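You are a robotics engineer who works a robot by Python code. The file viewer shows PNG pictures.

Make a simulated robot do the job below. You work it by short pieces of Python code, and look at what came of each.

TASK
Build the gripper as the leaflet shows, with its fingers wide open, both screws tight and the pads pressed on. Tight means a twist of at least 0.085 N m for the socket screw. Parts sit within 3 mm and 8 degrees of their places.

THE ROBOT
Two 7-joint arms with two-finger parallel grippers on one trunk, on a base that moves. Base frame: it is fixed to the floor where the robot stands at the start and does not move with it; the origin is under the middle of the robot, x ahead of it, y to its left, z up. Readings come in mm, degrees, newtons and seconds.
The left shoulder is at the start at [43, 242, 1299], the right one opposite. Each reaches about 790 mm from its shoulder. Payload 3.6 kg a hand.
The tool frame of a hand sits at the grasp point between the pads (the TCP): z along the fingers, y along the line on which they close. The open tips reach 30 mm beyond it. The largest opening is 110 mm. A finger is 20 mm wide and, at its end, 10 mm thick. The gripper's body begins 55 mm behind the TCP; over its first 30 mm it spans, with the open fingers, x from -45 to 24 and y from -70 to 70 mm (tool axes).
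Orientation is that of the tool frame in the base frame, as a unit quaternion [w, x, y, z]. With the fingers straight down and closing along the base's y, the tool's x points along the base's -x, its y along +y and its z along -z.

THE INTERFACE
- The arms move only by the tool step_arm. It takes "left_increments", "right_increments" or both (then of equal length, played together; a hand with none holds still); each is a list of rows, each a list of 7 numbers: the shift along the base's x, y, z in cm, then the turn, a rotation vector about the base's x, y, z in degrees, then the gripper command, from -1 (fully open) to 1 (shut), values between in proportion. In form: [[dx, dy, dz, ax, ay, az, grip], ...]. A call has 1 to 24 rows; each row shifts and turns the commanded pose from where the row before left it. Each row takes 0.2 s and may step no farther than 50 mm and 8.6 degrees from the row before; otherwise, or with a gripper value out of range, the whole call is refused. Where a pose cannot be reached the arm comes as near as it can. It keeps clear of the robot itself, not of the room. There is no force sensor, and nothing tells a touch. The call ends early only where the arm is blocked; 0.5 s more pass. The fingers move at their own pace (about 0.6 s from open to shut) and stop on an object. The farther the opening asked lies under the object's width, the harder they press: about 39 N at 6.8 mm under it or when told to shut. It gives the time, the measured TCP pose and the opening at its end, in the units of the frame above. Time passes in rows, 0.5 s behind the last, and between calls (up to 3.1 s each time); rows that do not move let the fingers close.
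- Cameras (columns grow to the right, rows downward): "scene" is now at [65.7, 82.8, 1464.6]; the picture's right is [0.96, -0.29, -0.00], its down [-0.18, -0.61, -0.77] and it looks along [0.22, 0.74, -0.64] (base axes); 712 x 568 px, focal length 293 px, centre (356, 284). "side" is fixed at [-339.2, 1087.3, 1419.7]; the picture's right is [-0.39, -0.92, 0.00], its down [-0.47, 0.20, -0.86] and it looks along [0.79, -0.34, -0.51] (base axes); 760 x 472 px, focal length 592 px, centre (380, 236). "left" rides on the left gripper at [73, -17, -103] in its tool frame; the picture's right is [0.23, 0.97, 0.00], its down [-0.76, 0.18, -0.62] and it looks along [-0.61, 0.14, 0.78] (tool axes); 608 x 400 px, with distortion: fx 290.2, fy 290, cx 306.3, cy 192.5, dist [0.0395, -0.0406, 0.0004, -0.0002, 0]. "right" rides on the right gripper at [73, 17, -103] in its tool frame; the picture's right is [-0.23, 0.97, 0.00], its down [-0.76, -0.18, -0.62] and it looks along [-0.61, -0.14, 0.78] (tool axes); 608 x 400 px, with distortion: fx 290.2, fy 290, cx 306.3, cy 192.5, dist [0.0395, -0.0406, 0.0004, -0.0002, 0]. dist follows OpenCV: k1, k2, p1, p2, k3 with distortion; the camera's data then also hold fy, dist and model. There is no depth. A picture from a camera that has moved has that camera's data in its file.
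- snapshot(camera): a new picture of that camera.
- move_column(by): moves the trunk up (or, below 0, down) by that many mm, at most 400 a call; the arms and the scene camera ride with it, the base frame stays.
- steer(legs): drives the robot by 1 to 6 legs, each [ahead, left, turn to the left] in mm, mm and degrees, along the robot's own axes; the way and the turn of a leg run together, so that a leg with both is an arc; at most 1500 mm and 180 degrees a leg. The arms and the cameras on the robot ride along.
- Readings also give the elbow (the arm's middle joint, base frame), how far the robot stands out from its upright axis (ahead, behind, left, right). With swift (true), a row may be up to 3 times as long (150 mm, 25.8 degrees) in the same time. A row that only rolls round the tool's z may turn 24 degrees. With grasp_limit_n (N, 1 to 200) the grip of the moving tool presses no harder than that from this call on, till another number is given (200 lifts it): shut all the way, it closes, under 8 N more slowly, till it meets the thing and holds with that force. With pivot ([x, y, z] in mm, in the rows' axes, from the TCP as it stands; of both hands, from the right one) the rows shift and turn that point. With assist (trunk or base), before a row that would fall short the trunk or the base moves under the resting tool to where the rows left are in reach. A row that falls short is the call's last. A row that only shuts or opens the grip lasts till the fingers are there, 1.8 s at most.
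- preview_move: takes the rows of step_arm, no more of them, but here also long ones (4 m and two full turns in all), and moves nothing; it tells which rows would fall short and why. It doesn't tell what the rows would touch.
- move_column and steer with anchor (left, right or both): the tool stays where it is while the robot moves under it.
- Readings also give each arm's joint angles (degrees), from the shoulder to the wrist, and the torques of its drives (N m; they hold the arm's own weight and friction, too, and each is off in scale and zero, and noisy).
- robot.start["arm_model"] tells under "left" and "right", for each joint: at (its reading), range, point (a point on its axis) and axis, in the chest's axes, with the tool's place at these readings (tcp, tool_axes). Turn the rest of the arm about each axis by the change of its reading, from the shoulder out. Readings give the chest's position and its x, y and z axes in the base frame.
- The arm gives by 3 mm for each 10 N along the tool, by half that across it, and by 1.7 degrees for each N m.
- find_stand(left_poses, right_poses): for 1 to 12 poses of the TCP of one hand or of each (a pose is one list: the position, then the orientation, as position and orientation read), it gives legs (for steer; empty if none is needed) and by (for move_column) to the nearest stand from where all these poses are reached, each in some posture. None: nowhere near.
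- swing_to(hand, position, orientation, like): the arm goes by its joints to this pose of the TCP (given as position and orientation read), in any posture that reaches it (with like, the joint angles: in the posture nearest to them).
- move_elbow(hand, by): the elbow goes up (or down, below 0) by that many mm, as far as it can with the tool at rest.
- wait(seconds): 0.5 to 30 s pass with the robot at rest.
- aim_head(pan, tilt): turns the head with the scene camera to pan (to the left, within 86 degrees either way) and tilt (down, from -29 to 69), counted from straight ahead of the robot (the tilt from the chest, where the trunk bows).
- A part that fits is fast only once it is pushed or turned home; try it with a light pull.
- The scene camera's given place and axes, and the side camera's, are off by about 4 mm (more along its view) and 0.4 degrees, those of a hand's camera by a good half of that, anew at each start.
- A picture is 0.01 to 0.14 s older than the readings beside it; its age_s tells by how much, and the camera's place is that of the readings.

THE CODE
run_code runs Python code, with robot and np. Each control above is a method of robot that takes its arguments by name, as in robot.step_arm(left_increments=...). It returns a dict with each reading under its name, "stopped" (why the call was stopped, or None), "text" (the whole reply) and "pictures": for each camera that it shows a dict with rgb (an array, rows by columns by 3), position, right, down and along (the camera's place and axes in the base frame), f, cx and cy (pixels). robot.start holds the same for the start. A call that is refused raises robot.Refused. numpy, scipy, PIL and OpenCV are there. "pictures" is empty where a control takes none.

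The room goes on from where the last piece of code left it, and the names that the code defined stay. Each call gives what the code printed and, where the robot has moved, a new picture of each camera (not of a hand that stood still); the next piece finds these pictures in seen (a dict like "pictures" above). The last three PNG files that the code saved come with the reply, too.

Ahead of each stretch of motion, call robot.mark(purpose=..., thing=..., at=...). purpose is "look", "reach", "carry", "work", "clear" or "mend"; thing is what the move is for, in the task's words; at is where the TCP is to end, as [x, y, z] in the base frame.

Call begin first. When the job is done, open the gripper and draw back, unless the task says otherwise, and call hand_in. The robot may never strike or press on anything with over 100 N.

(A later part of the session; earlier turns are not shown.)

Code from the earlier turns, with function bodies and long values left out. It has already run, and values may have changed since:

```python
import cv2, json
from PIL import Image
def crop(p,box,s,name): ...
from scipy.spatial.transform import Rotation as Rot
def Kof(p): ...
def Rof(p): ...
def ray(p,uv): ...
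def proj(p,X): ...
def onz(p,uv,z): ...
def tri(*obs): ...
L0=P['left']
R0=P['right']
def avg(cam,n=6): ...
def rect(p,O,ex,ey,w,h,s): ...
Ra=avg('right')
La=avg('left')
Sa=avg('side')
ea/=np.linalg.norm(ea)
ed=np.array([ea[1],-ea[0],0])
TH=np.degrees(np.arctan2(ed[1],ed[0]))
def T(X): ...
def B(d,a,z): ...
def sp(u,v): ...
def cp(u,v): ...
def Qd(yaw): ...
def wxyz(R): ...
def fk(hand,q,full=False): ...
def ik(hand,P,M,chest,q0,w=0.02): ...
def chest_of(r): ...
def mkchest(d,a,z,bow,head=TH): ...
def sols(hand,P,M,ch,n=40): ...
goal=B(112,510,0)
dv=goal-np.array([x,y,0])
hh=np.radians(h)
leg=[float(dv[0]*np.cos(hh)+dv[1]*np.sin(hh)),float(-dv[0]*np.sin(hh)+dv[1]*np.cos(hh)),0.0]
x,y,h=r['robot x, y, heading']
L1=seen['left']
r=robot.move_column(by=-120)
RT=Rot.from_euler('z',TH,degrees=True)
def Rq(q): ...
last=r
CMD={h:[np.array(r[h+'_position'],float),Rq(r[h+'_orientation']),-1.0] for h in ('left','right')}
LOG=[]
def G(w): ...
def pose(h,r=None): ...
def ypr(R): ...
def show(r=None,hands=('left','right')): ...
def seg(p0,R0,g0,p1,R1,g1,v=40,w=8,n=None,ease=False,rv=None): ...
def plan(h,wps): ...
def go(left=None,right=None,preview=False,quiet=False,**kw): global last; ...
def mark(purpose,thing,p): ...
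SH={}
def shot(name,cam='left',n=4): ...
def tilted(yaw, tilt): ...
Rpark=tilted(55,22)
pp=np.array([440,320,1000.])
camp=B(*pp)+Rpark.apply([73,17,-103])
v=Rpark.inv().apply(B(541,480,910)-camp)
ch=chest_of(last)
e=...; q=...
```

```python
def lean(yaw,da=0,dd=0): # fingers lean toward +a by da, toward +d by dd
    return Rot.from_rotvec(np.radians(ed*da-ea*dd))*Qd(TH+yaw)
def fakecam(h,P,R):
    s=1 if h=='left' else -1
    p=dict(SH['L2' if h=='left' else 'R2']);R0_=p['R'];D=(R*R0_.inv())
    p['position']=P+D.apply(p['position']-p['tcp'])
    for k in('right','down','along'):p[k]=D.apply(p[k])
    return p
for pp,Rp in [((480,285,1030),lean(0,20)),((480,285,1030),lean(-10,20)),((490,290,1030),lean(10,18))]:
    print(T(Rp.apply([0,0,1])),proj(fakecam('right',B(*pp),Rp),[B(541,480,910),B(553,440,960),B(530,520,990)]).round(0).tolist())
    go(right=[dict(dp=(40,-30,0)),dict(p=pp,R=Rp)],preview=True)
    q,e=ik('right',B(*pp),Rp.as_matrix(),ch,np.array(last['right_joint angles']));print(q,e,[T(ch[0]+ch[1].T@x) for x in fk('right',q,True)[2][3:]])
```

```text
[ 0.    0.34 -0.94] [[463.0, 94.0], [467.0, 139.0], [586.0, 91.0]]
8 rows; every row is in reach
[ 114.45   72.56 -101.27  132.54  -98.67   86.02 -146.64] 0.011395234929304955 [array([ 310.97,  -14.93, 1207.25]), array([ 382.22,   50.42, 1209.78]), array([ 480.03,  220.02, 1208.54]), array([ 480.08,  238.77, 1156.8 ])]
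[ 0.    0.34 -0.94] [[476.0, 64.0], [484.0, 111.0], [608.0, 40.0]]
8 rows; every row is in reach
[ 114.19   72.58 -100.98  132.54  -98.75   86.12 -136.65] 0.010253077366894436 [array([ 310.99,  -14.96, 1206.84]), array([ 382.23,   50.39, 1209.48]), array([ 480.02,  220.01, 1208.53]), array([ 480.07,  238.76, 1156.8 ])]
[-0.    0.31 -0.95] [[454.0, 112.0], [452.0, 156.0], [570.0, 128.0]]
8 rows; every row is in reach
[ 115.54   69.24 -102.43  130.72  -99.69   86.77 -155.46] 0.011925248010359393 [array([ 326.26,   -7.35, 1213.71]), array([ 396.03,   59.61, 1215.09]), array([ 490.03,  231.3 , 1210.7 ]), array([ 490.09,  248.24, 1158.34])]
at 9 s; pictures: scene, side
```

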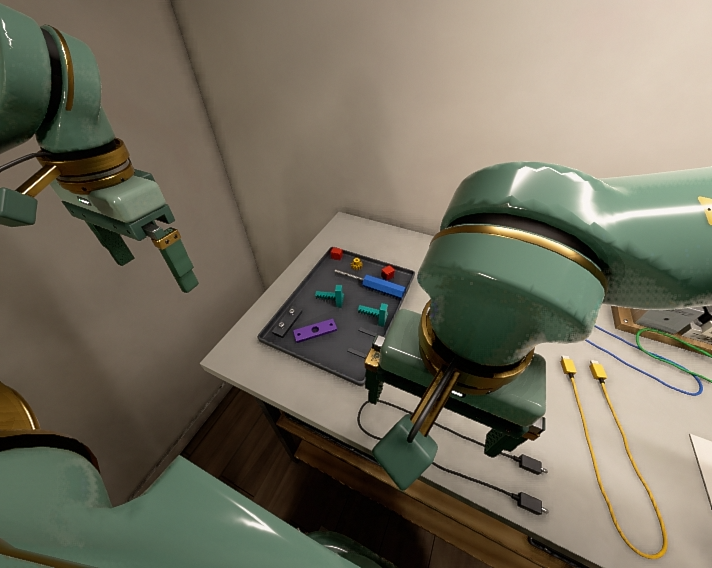

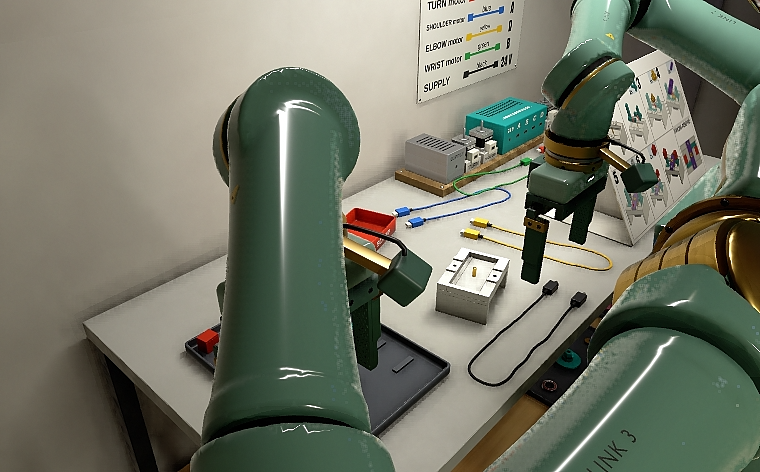

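```python
mark("clear","right hand away from the housing",(475,290,1025))
go(right=[dict(dp=(35,-30,0)),dict(p=(475,290,1025),R=lean(8,20),g=G(36))])
shot('R3','right');shot('C3','scene')
mark("reach","first rack",(590,675,1020))
if last['stopped'] is None:
    try:
        last=robot.swing_to(hand='left',position=[float(v) for v in B(590,675,1020)],orientation=wxyz(Qd(TH+5)),like=[110,36,-103,105,126,-96,100])
        CMD['left']=[B(590,675,1020),Qd(TH+5),-1.0]
        print(last['text']);show();shot('L3')
    except robot.Refused as e: print('refused',e)
```

```text
right T [ 474.64  289.85 1023.8 ] yaw,tilt [ 7.64 -0.06 19.61] err [-0.36 -0.15 -1.2 ] [0.   0.02 0.12] open 36.3 
   q [115.3, 72.1, -103.1, 134.2, -99.1, 84.1, -152.2] tau [12.15, -1.04, 5.58, -0.25, -0.08, 0.07, -0.16]
t 11.0 stopped None
t: 16.4
left_position: [260.7, 858.7, 1021.0]
left_orientation: [0.001, -0.252, 0.968, 0.001]
left_opening: 110.2
left_joint angles: [113.3, 37.0, -104.1, 104.9, 130.3, -98.7, 100.4]
left_joint torques: [15.12, -0.31, 6.58, -1.42, 0.01, -0.04, 0.12]
left_elbow: [24.5, 1020.7, 1242.6]
right_position: [313.6, 459.4, 1023.6]
right_orientation: [-0.024, -0.275, 0.946, 0.171]
right_opening: 36.3
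right_joint angles: [113.9, 71.9, -102.8, 134.0, -99.7, 83.7, -152.0]
right_joint torques: [11.73, -0.32, 5.98, -0.63, 0.02, -0.03, -0.17]
right_elbow: [289.4, 113.0, 1209.2]
trunk travel left (down, up): [-296.0, 468.0]
robot x, y, heading: [-108.0, 518.0, 25.0]
stands out: [531.0, 302.0, 475.0, 596.0]
chest position: [-58.3, 537.6, 1185.9]
chest axes: [[0.8977, 0.4149, -0.1485], [-0.4196, 0.9077, 0.0001], [0.1348, 0.0622, 0.9889]]
head pan, tilt: [25.1, 45.9]
left T [ 590.99  675.33 1021.  ] yaw,tilt [4.88 0.13 0.09] err [0.99 0.33 1.  ] [ 0.14 -0.08 -0.12] open 110.2 
   q [113.3, 37.0, -104.1, 104.9, 130.3, -98.7, 100.4] tau [15.12, -0.31, 6.58, -1.42, 0.01, -0.04, 0.12]
right T [ 474.87  289.64 1023.6 ] yaw,tilt [ 7.63  0.04 19.49] err [-0.13 -0.36 -1.4 ] [-0.08 -0.12  0.1 ] open 36.3 
   q [113.9, 71.9, -102.8, 134.0, -99.7, 83.7, -152.0] tau [11.73, -0.32, 5.98, -0.63, 0.02, -0.03, -0.17]
t 16.4 stopped None
at 16 s; pictures: scene, right, left, side
```

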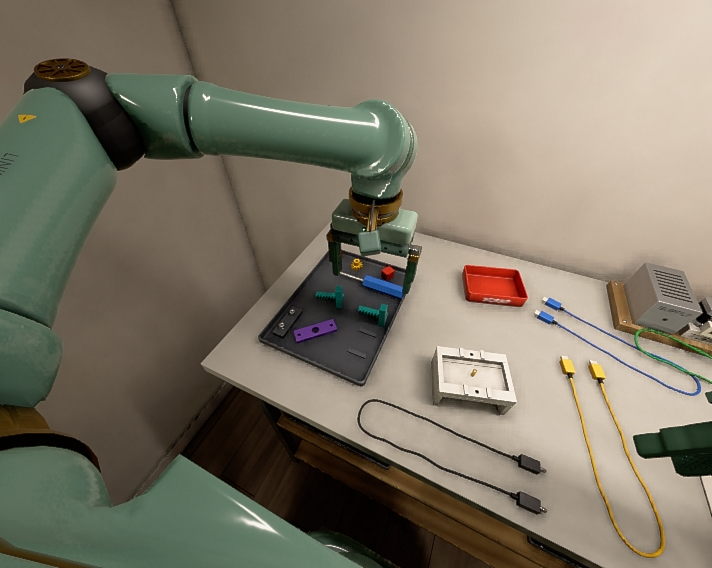

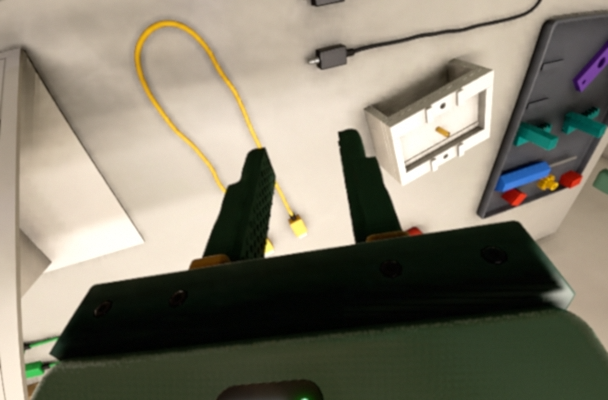

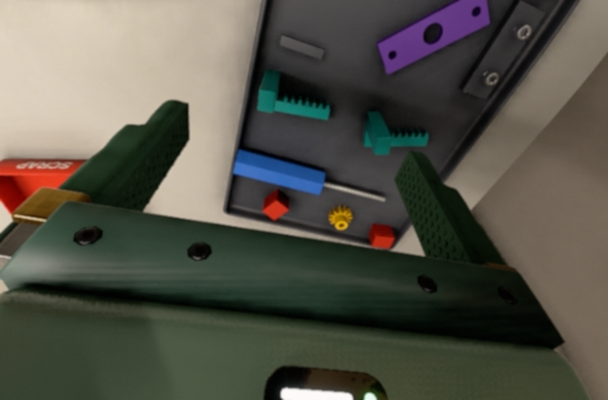

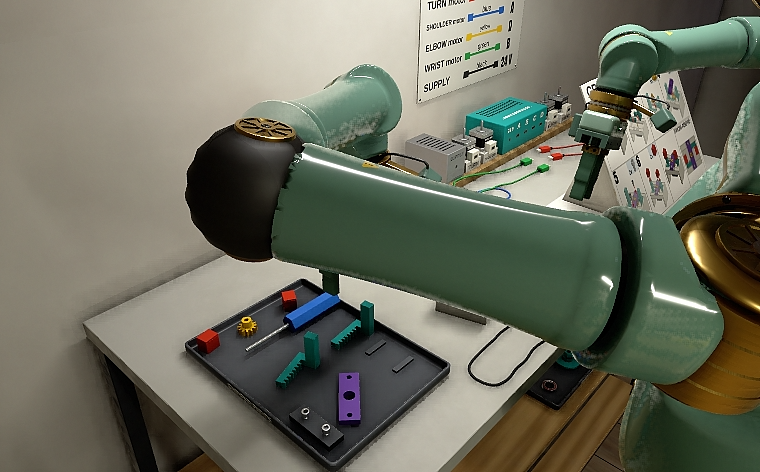

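```python
from PIL import ImageDraw, ImageFont
try: FONT=ImageFont.load_default(size=16)
except: FONT=ImageFont.load_default()
def view(p,box,s,name,lines=None,pts=None,gam=1.0,ticks=True,sharp=0):
    x0,y0,x1,y1=[int(round(v)) for v in box]
    W,Hh=int((x1-x0)*s),int((y1-y0)*s)
    M=np.array([[1/s,0,x0],[0,1/s,y0]],float)
    src=p['rgb'].astype('f4')
    if sharp: src=src+sharp*(src-cv2.GaussianBlur(src,(0,0),1.2))
    im=cv2.warpAffine(src,M,(W,Hh),flags=cv2.INTER_CUBIC|cv2.WARP_INVERSE_MAP)
    im=(255*(np.clip(im,0,255)/255)**gam).astype(np.uint8)
    I=Image.fromarray(im);D=ImageDraw.Draw(I)
    f=lambda uv:((uv[0]-x0)*s,(uv[1]-y0)*s)
    if ticks:
        st=10 if s>=5 else 20 if s>=2.5 else 50
        for x in range(-(-x0//st)*st,x1,st): D.line([f((x,y0)),((x-x0)*s,8)],fill='yellow');D.text(((x-x0)*s+2,8),str(x),fill='yellow',font=FONT)
        for y in range(-(-y0//st)*st,y1,st): D.line([f((x0,y)),(8,(y-y0)*s)],fill='yellow');D.text((10,(y-y0)*s-8),str(y),fill='yellow',font=FONT)
    for L in lines or []:
        col='red'
        if isinstance(L,tuple): L,col=L
        D.line([f(uv) for uv in np.atleast_2d(L)],fill=col,width=1)
    for uv in (np.atleast_2d(pts) if pts is not None else []):
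        x,y=f(uv);D.line([(x-5,y),(x+5,y)],fill='magenta');D.line([(x,y-5),(x,y+5)],fill='magenta')
    if name: I.save(name)
    return I
view(SH['L3'],(240,50,440,170),7,'a.png',gam=.7,sharp=1)
view(SH['L3'],(220,130,420,260),7,'b.png',gam=.7,sharp=1)
view(SH['L3'],(360,0,560,120),7,'c.png',gam=.7,sharp=1)
```

```text
at 16 s; pictures: a.png, b.png, c.png
```

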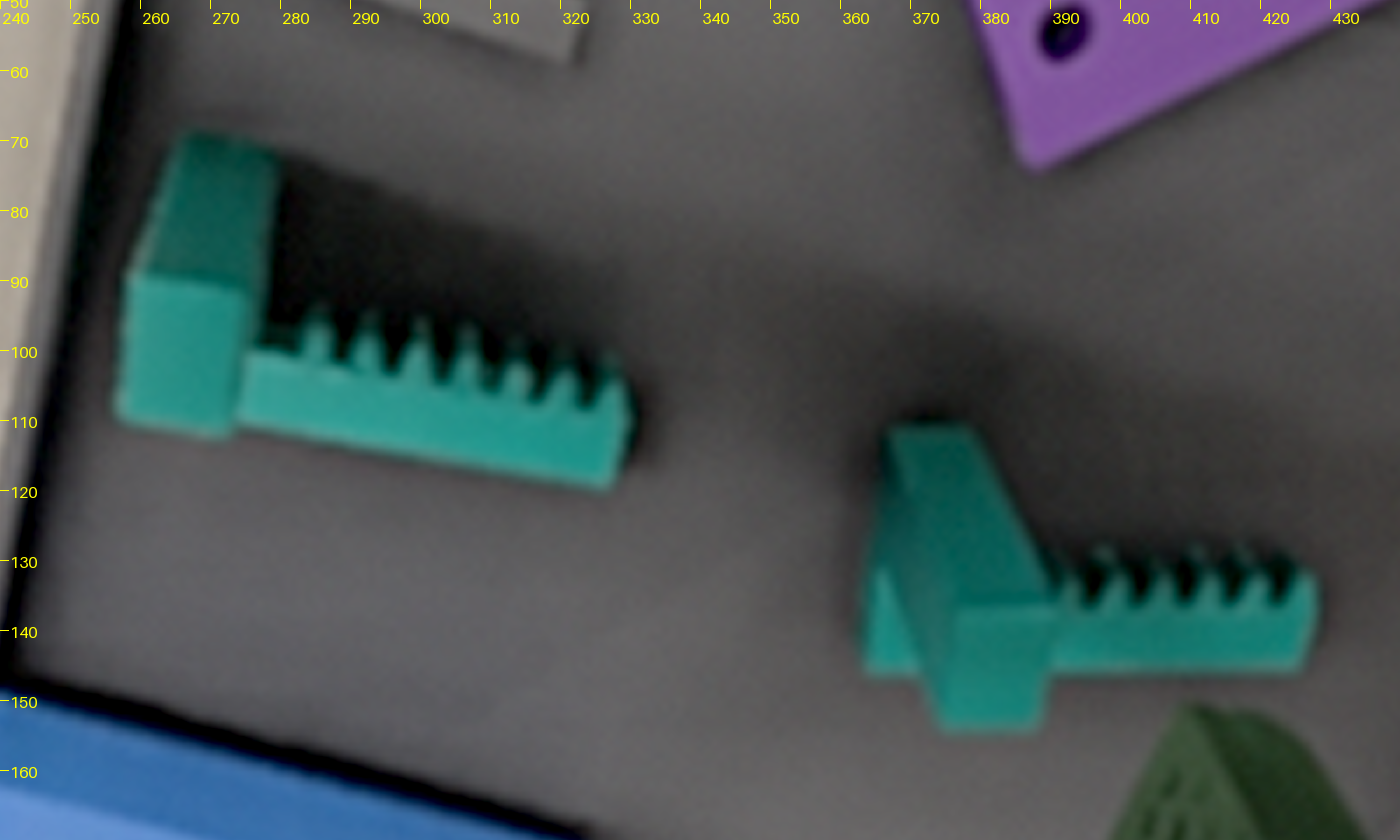

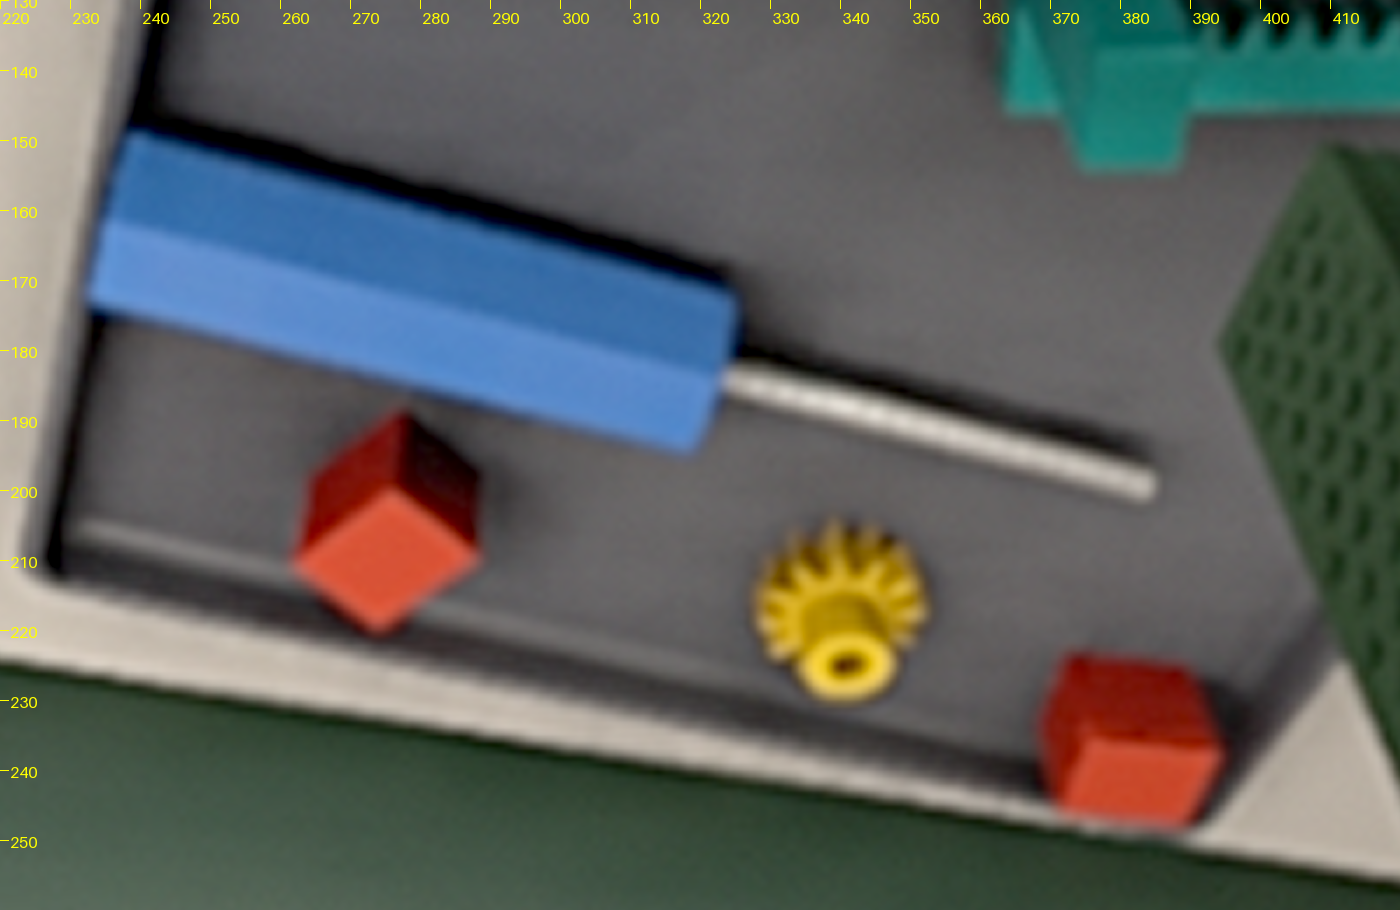

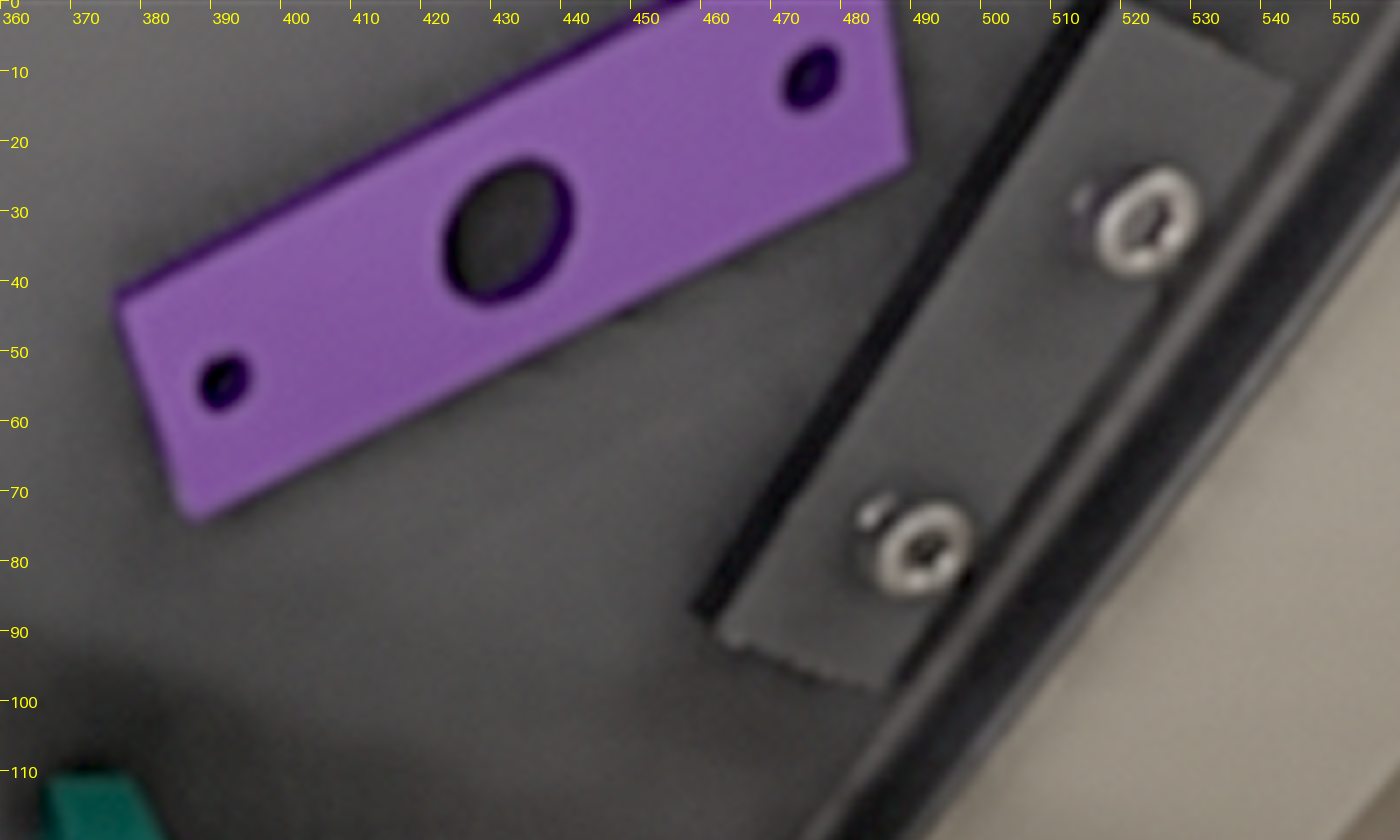

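```python
L3=SH['L3']
def tz(p,uv,z): return np.array([T(x) for x in np.atleast_2d(onz(p,uv,z))])
for z in (914,918):
    print(z,tz(L3,[(258.5,89),(275,91),(273,112.3),(256.3,110)],z),tz(L3,[(376.5,136.3),(391.3,136.2),(388,154.3),(374,154.5)],z))
for z in (863,866): print(z,tz(L3,[(266.5,68.7),(280,70.5),(366.8,110.8),(378.5,110.6)],z))
print(tz(L3,[(326.8,120),(274,111),(363.3,146),(425.8,145.7)],873))
view(Sa,(260,290,400,400),9,'a.png',gam=.7)
view(SH['C3'],(270,240,420,350),9,'b.png',gam=.7)
view(SH['R2'],(215,140,360,260),9,'c.png',gam=1.5,sharp=1)
```

```text
914 [[598.55 640.52 914.  ]
 [596.27 651.99 914.  ]
 [612.19 654.44 914.  ]
 [614.33 642.2  914.  ]] [[606.26 737.14 914.  ]
 [602.61 748.19 914.  ]
 [618.26 753.64 914.  ]
 [621.98 742.76 914.  ]]
918 [[597.03 640.72 918.  ]
 [594.79 651.97 918.  ]
 [610.41 654.37 918.  ]
 [612.5  642.37 918.  ]] [[604.59 735.47 918.  ]
 [601.   746.32 918.  ]
 [616.36 751.66 918.  ]
 [620.01 740.98 918.  ]]
863 [[599.08 640.87 863.  ]
 [596.92 652.11 863.  ]
 [606.64 737.86 863.  ]
 [603.15 748.08 863.  ]]
866 [[598.15 640.99 866.  ]
 [596.03 652.1  866.  ]
 [605.63 736.85 866.  ]
 [602.18 746.96 866.  ]]
[[622.43 703.61 873.  ]
 [629.04 655.71 873.  ]
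 [636.75 746.76 873.  ]
 [617.96 803.94 873.  ]]
at 16 s; pictures: a.png, b.png, c.png
```

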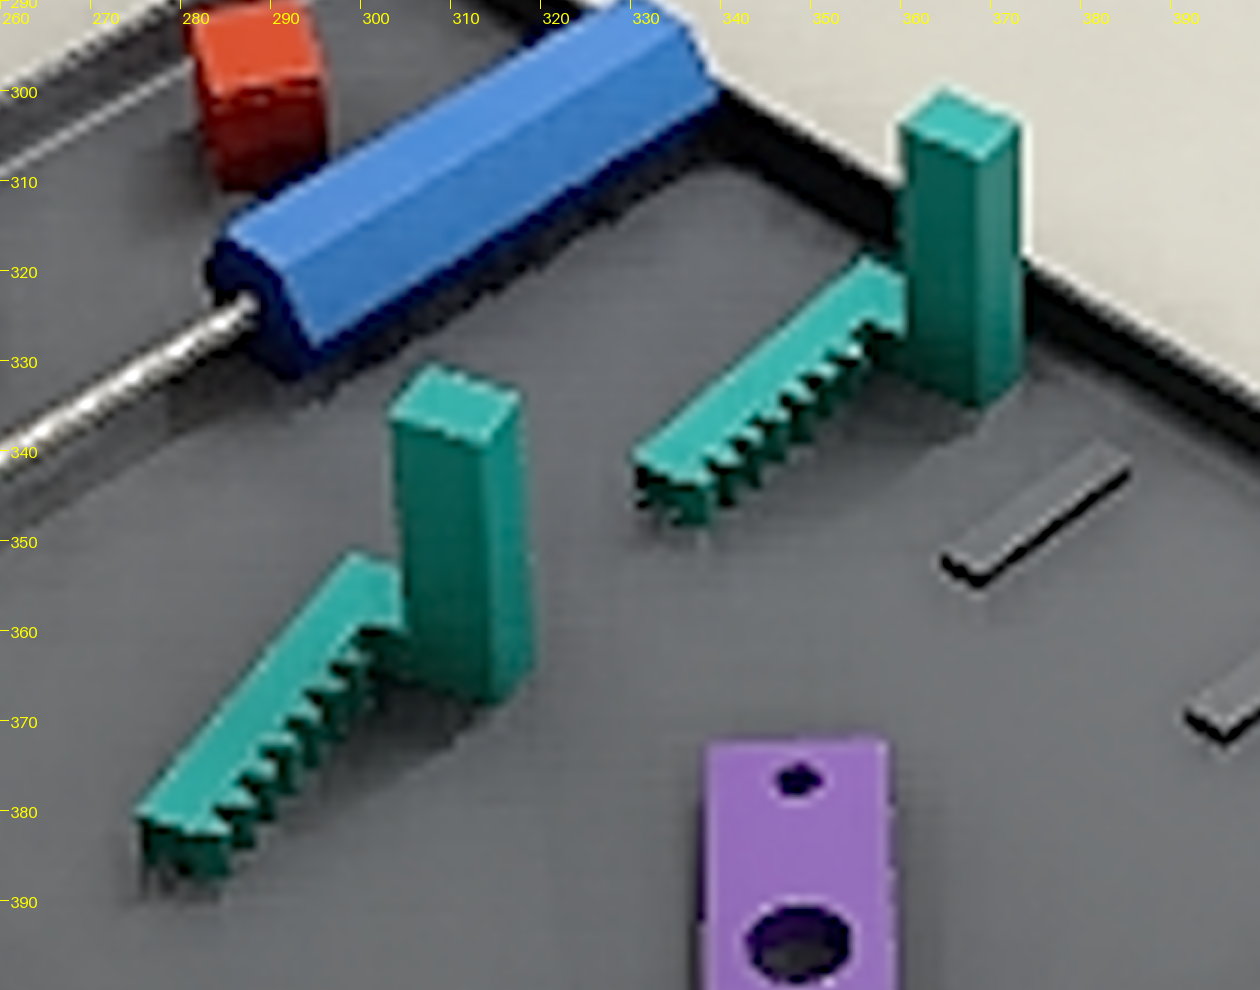

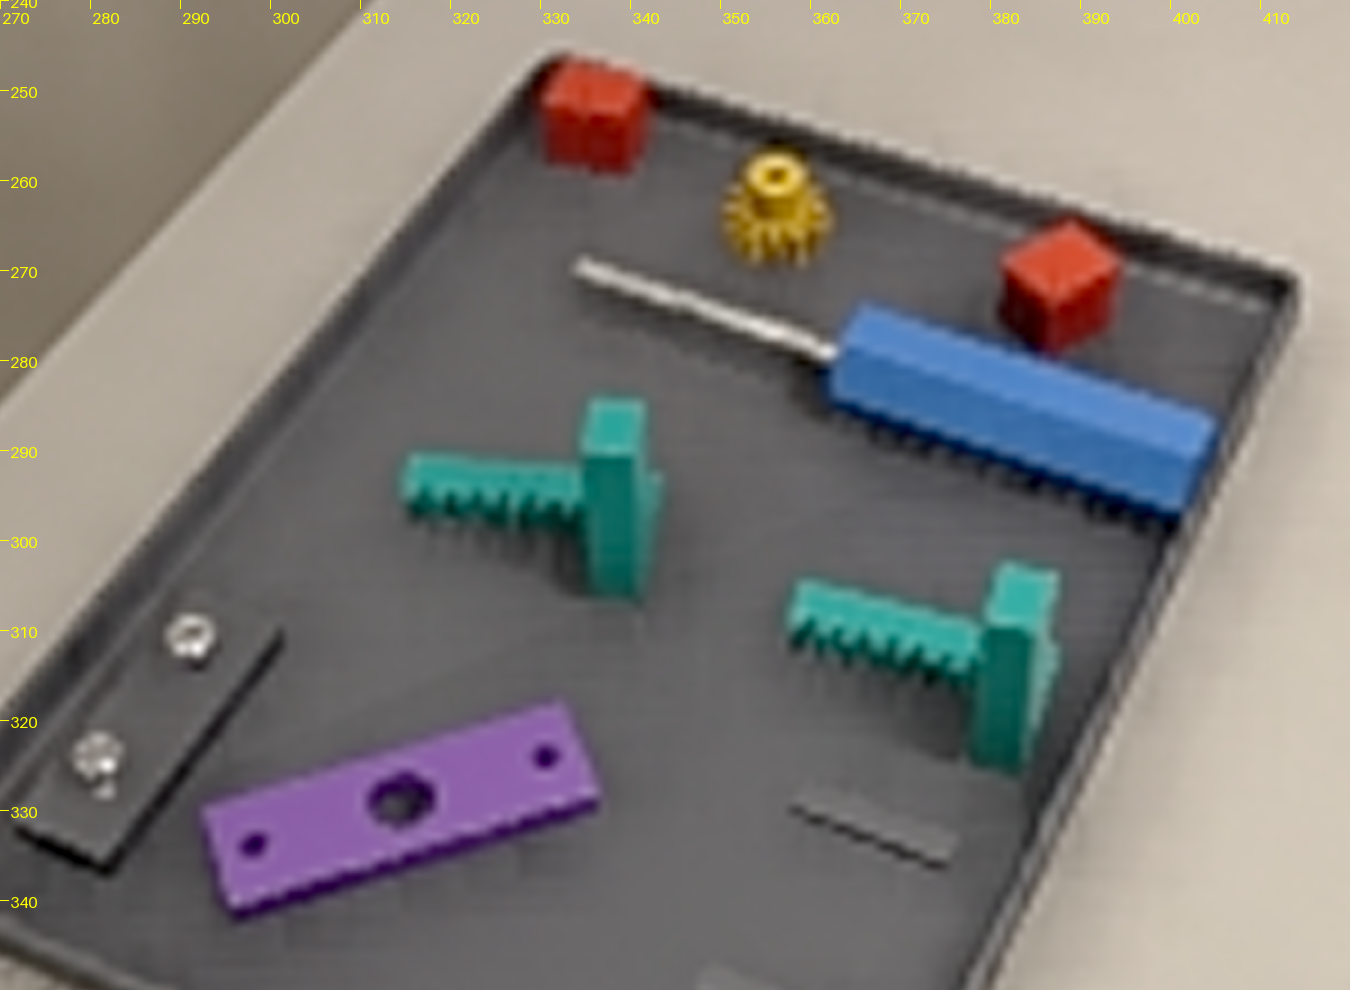

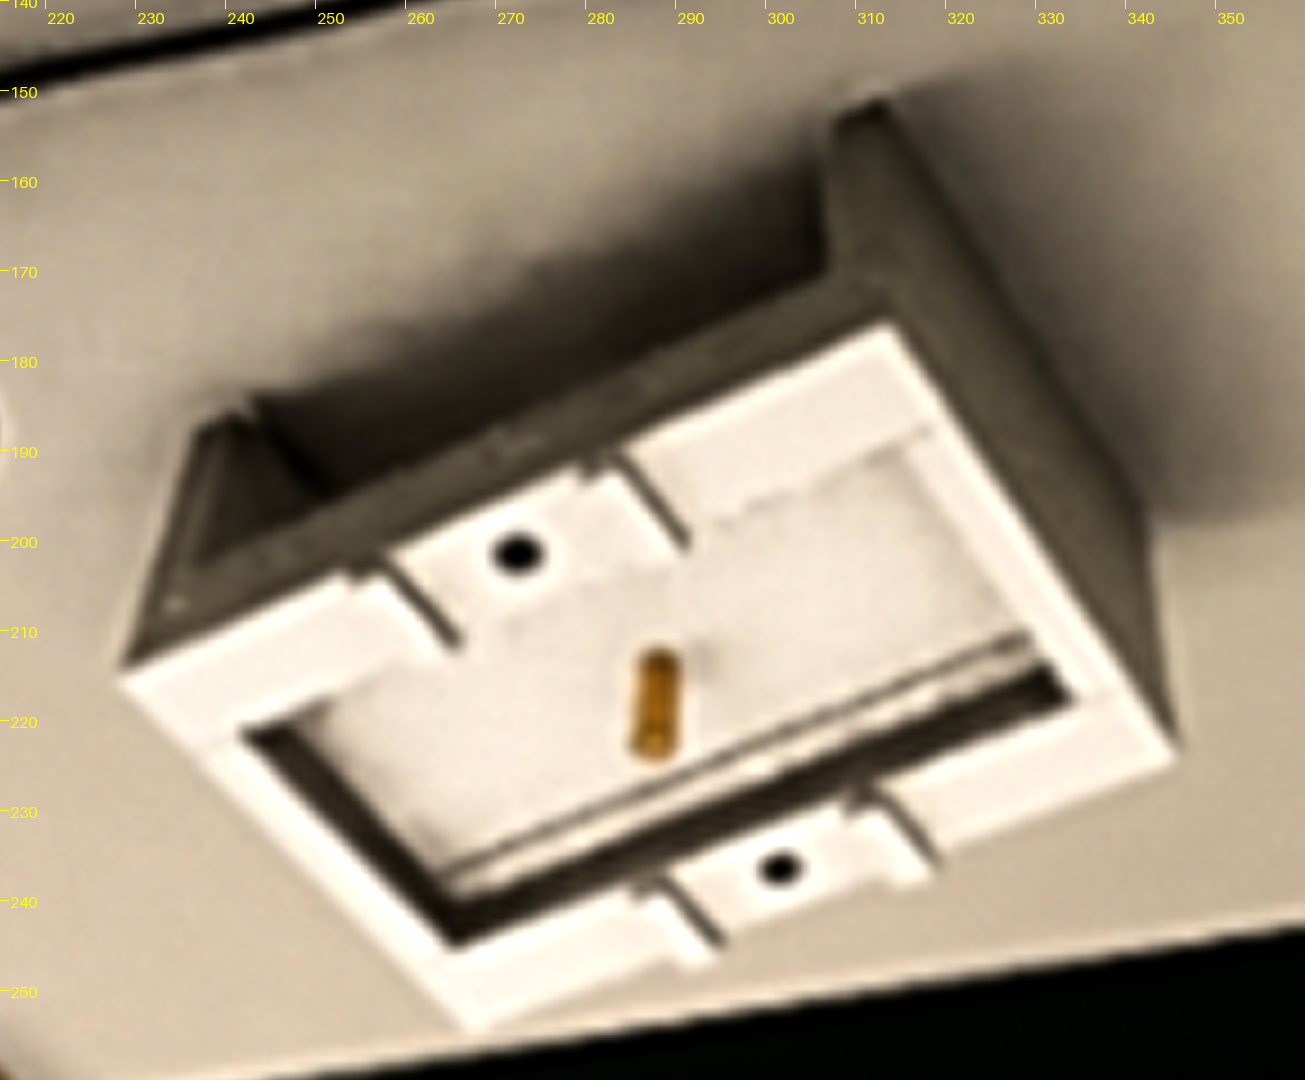

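```python
np.set_printoptions(precision=3,suppress=True,linewidth=170)
for nm,p,rr,h in [('L0',L0,robot.start,'left'),('R0',R0,robot.start,'right')]:
    p['tcp'],p['R']=pose(h,rr);p['cam']=h;p['open']=110
for k in ('tcp','R','cam','open'): La[k]=L0[k];Ra[k]=R0[k]
SH['L0']=La;SH['R0']=Ra
for k,p in SH.items():
    if 'tcp' in p: print(k,p['R'].inv().apply(p['position']-p['tcp']),p['R'].inv().apply(Rof(p)).ravel())
a=robot.snapshot(camera='left');print(a.keys(),a['pictures']['left']['position'],a['pictures']['left']['along'],L3['position'],L3['along'])
print(type(last['left_orientation']),last['left_orientation'],last['left_joint torques'],a.get('left_joint torques'))
view(L3,(100,80,260,260),6,'a.png',gam=.5,sharp=1)
view(L3,(370,130,530,290),6,'b.png',gam=.5,sharp=1)
view(SH['R3'],(355,45,505,195),7,'c.png',gam=1.5,sharp=1)
```

```text
R2 [  72.298   16.864 -101.552] [-0.227  0.974 -0.002 -0.762 -0.179 -0.622 -0.606 -0.14   0.783]
L2 [  72.551  -17.771 -102.926] [ 0.227  0.974  0.001 -0.762  0.178 -0.623 -0.607  0.141  0.782]
R3 [  71.651   18.479 -102.832] [-0.226  0.974  0.002 -0.76  -0.175 -0.626 -0.609 -0.143  0.78 ]
L3 [  73.118  -18.213 -100.905] [ 0.227  0.974  0.002 -0.762  0.179 -0.623 -0.607  0.14   0.782]
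L0 [  72.365  -17.445 -101.7  ] [ 0.229  0.974  0.001 -0.761  0.179 -0.623 -0.607  0.142  0.782]
R0 [  72.693   17.1   -103.746] [-0.228  0.974  0.001 -0.763 -0.178 -0.622 -0.605 -0.142  0.783]
dict_keys(['stopped', 'text', 'taken', 'pictures']) [ 205.6  806.9 1121.7] [ 0.463  0.42  -0.781] [ 205.6  806.9 1121.7] [ 0.463  0.42  -0.781]
<class 'list'> [0.001, -0.252, 0.968, 0.001] [15.12, -0.31, 6.58, -1.42, 0.01, -0.04, 0.12] None
at 16 s; pictures: a.png, b.png, c.png
```

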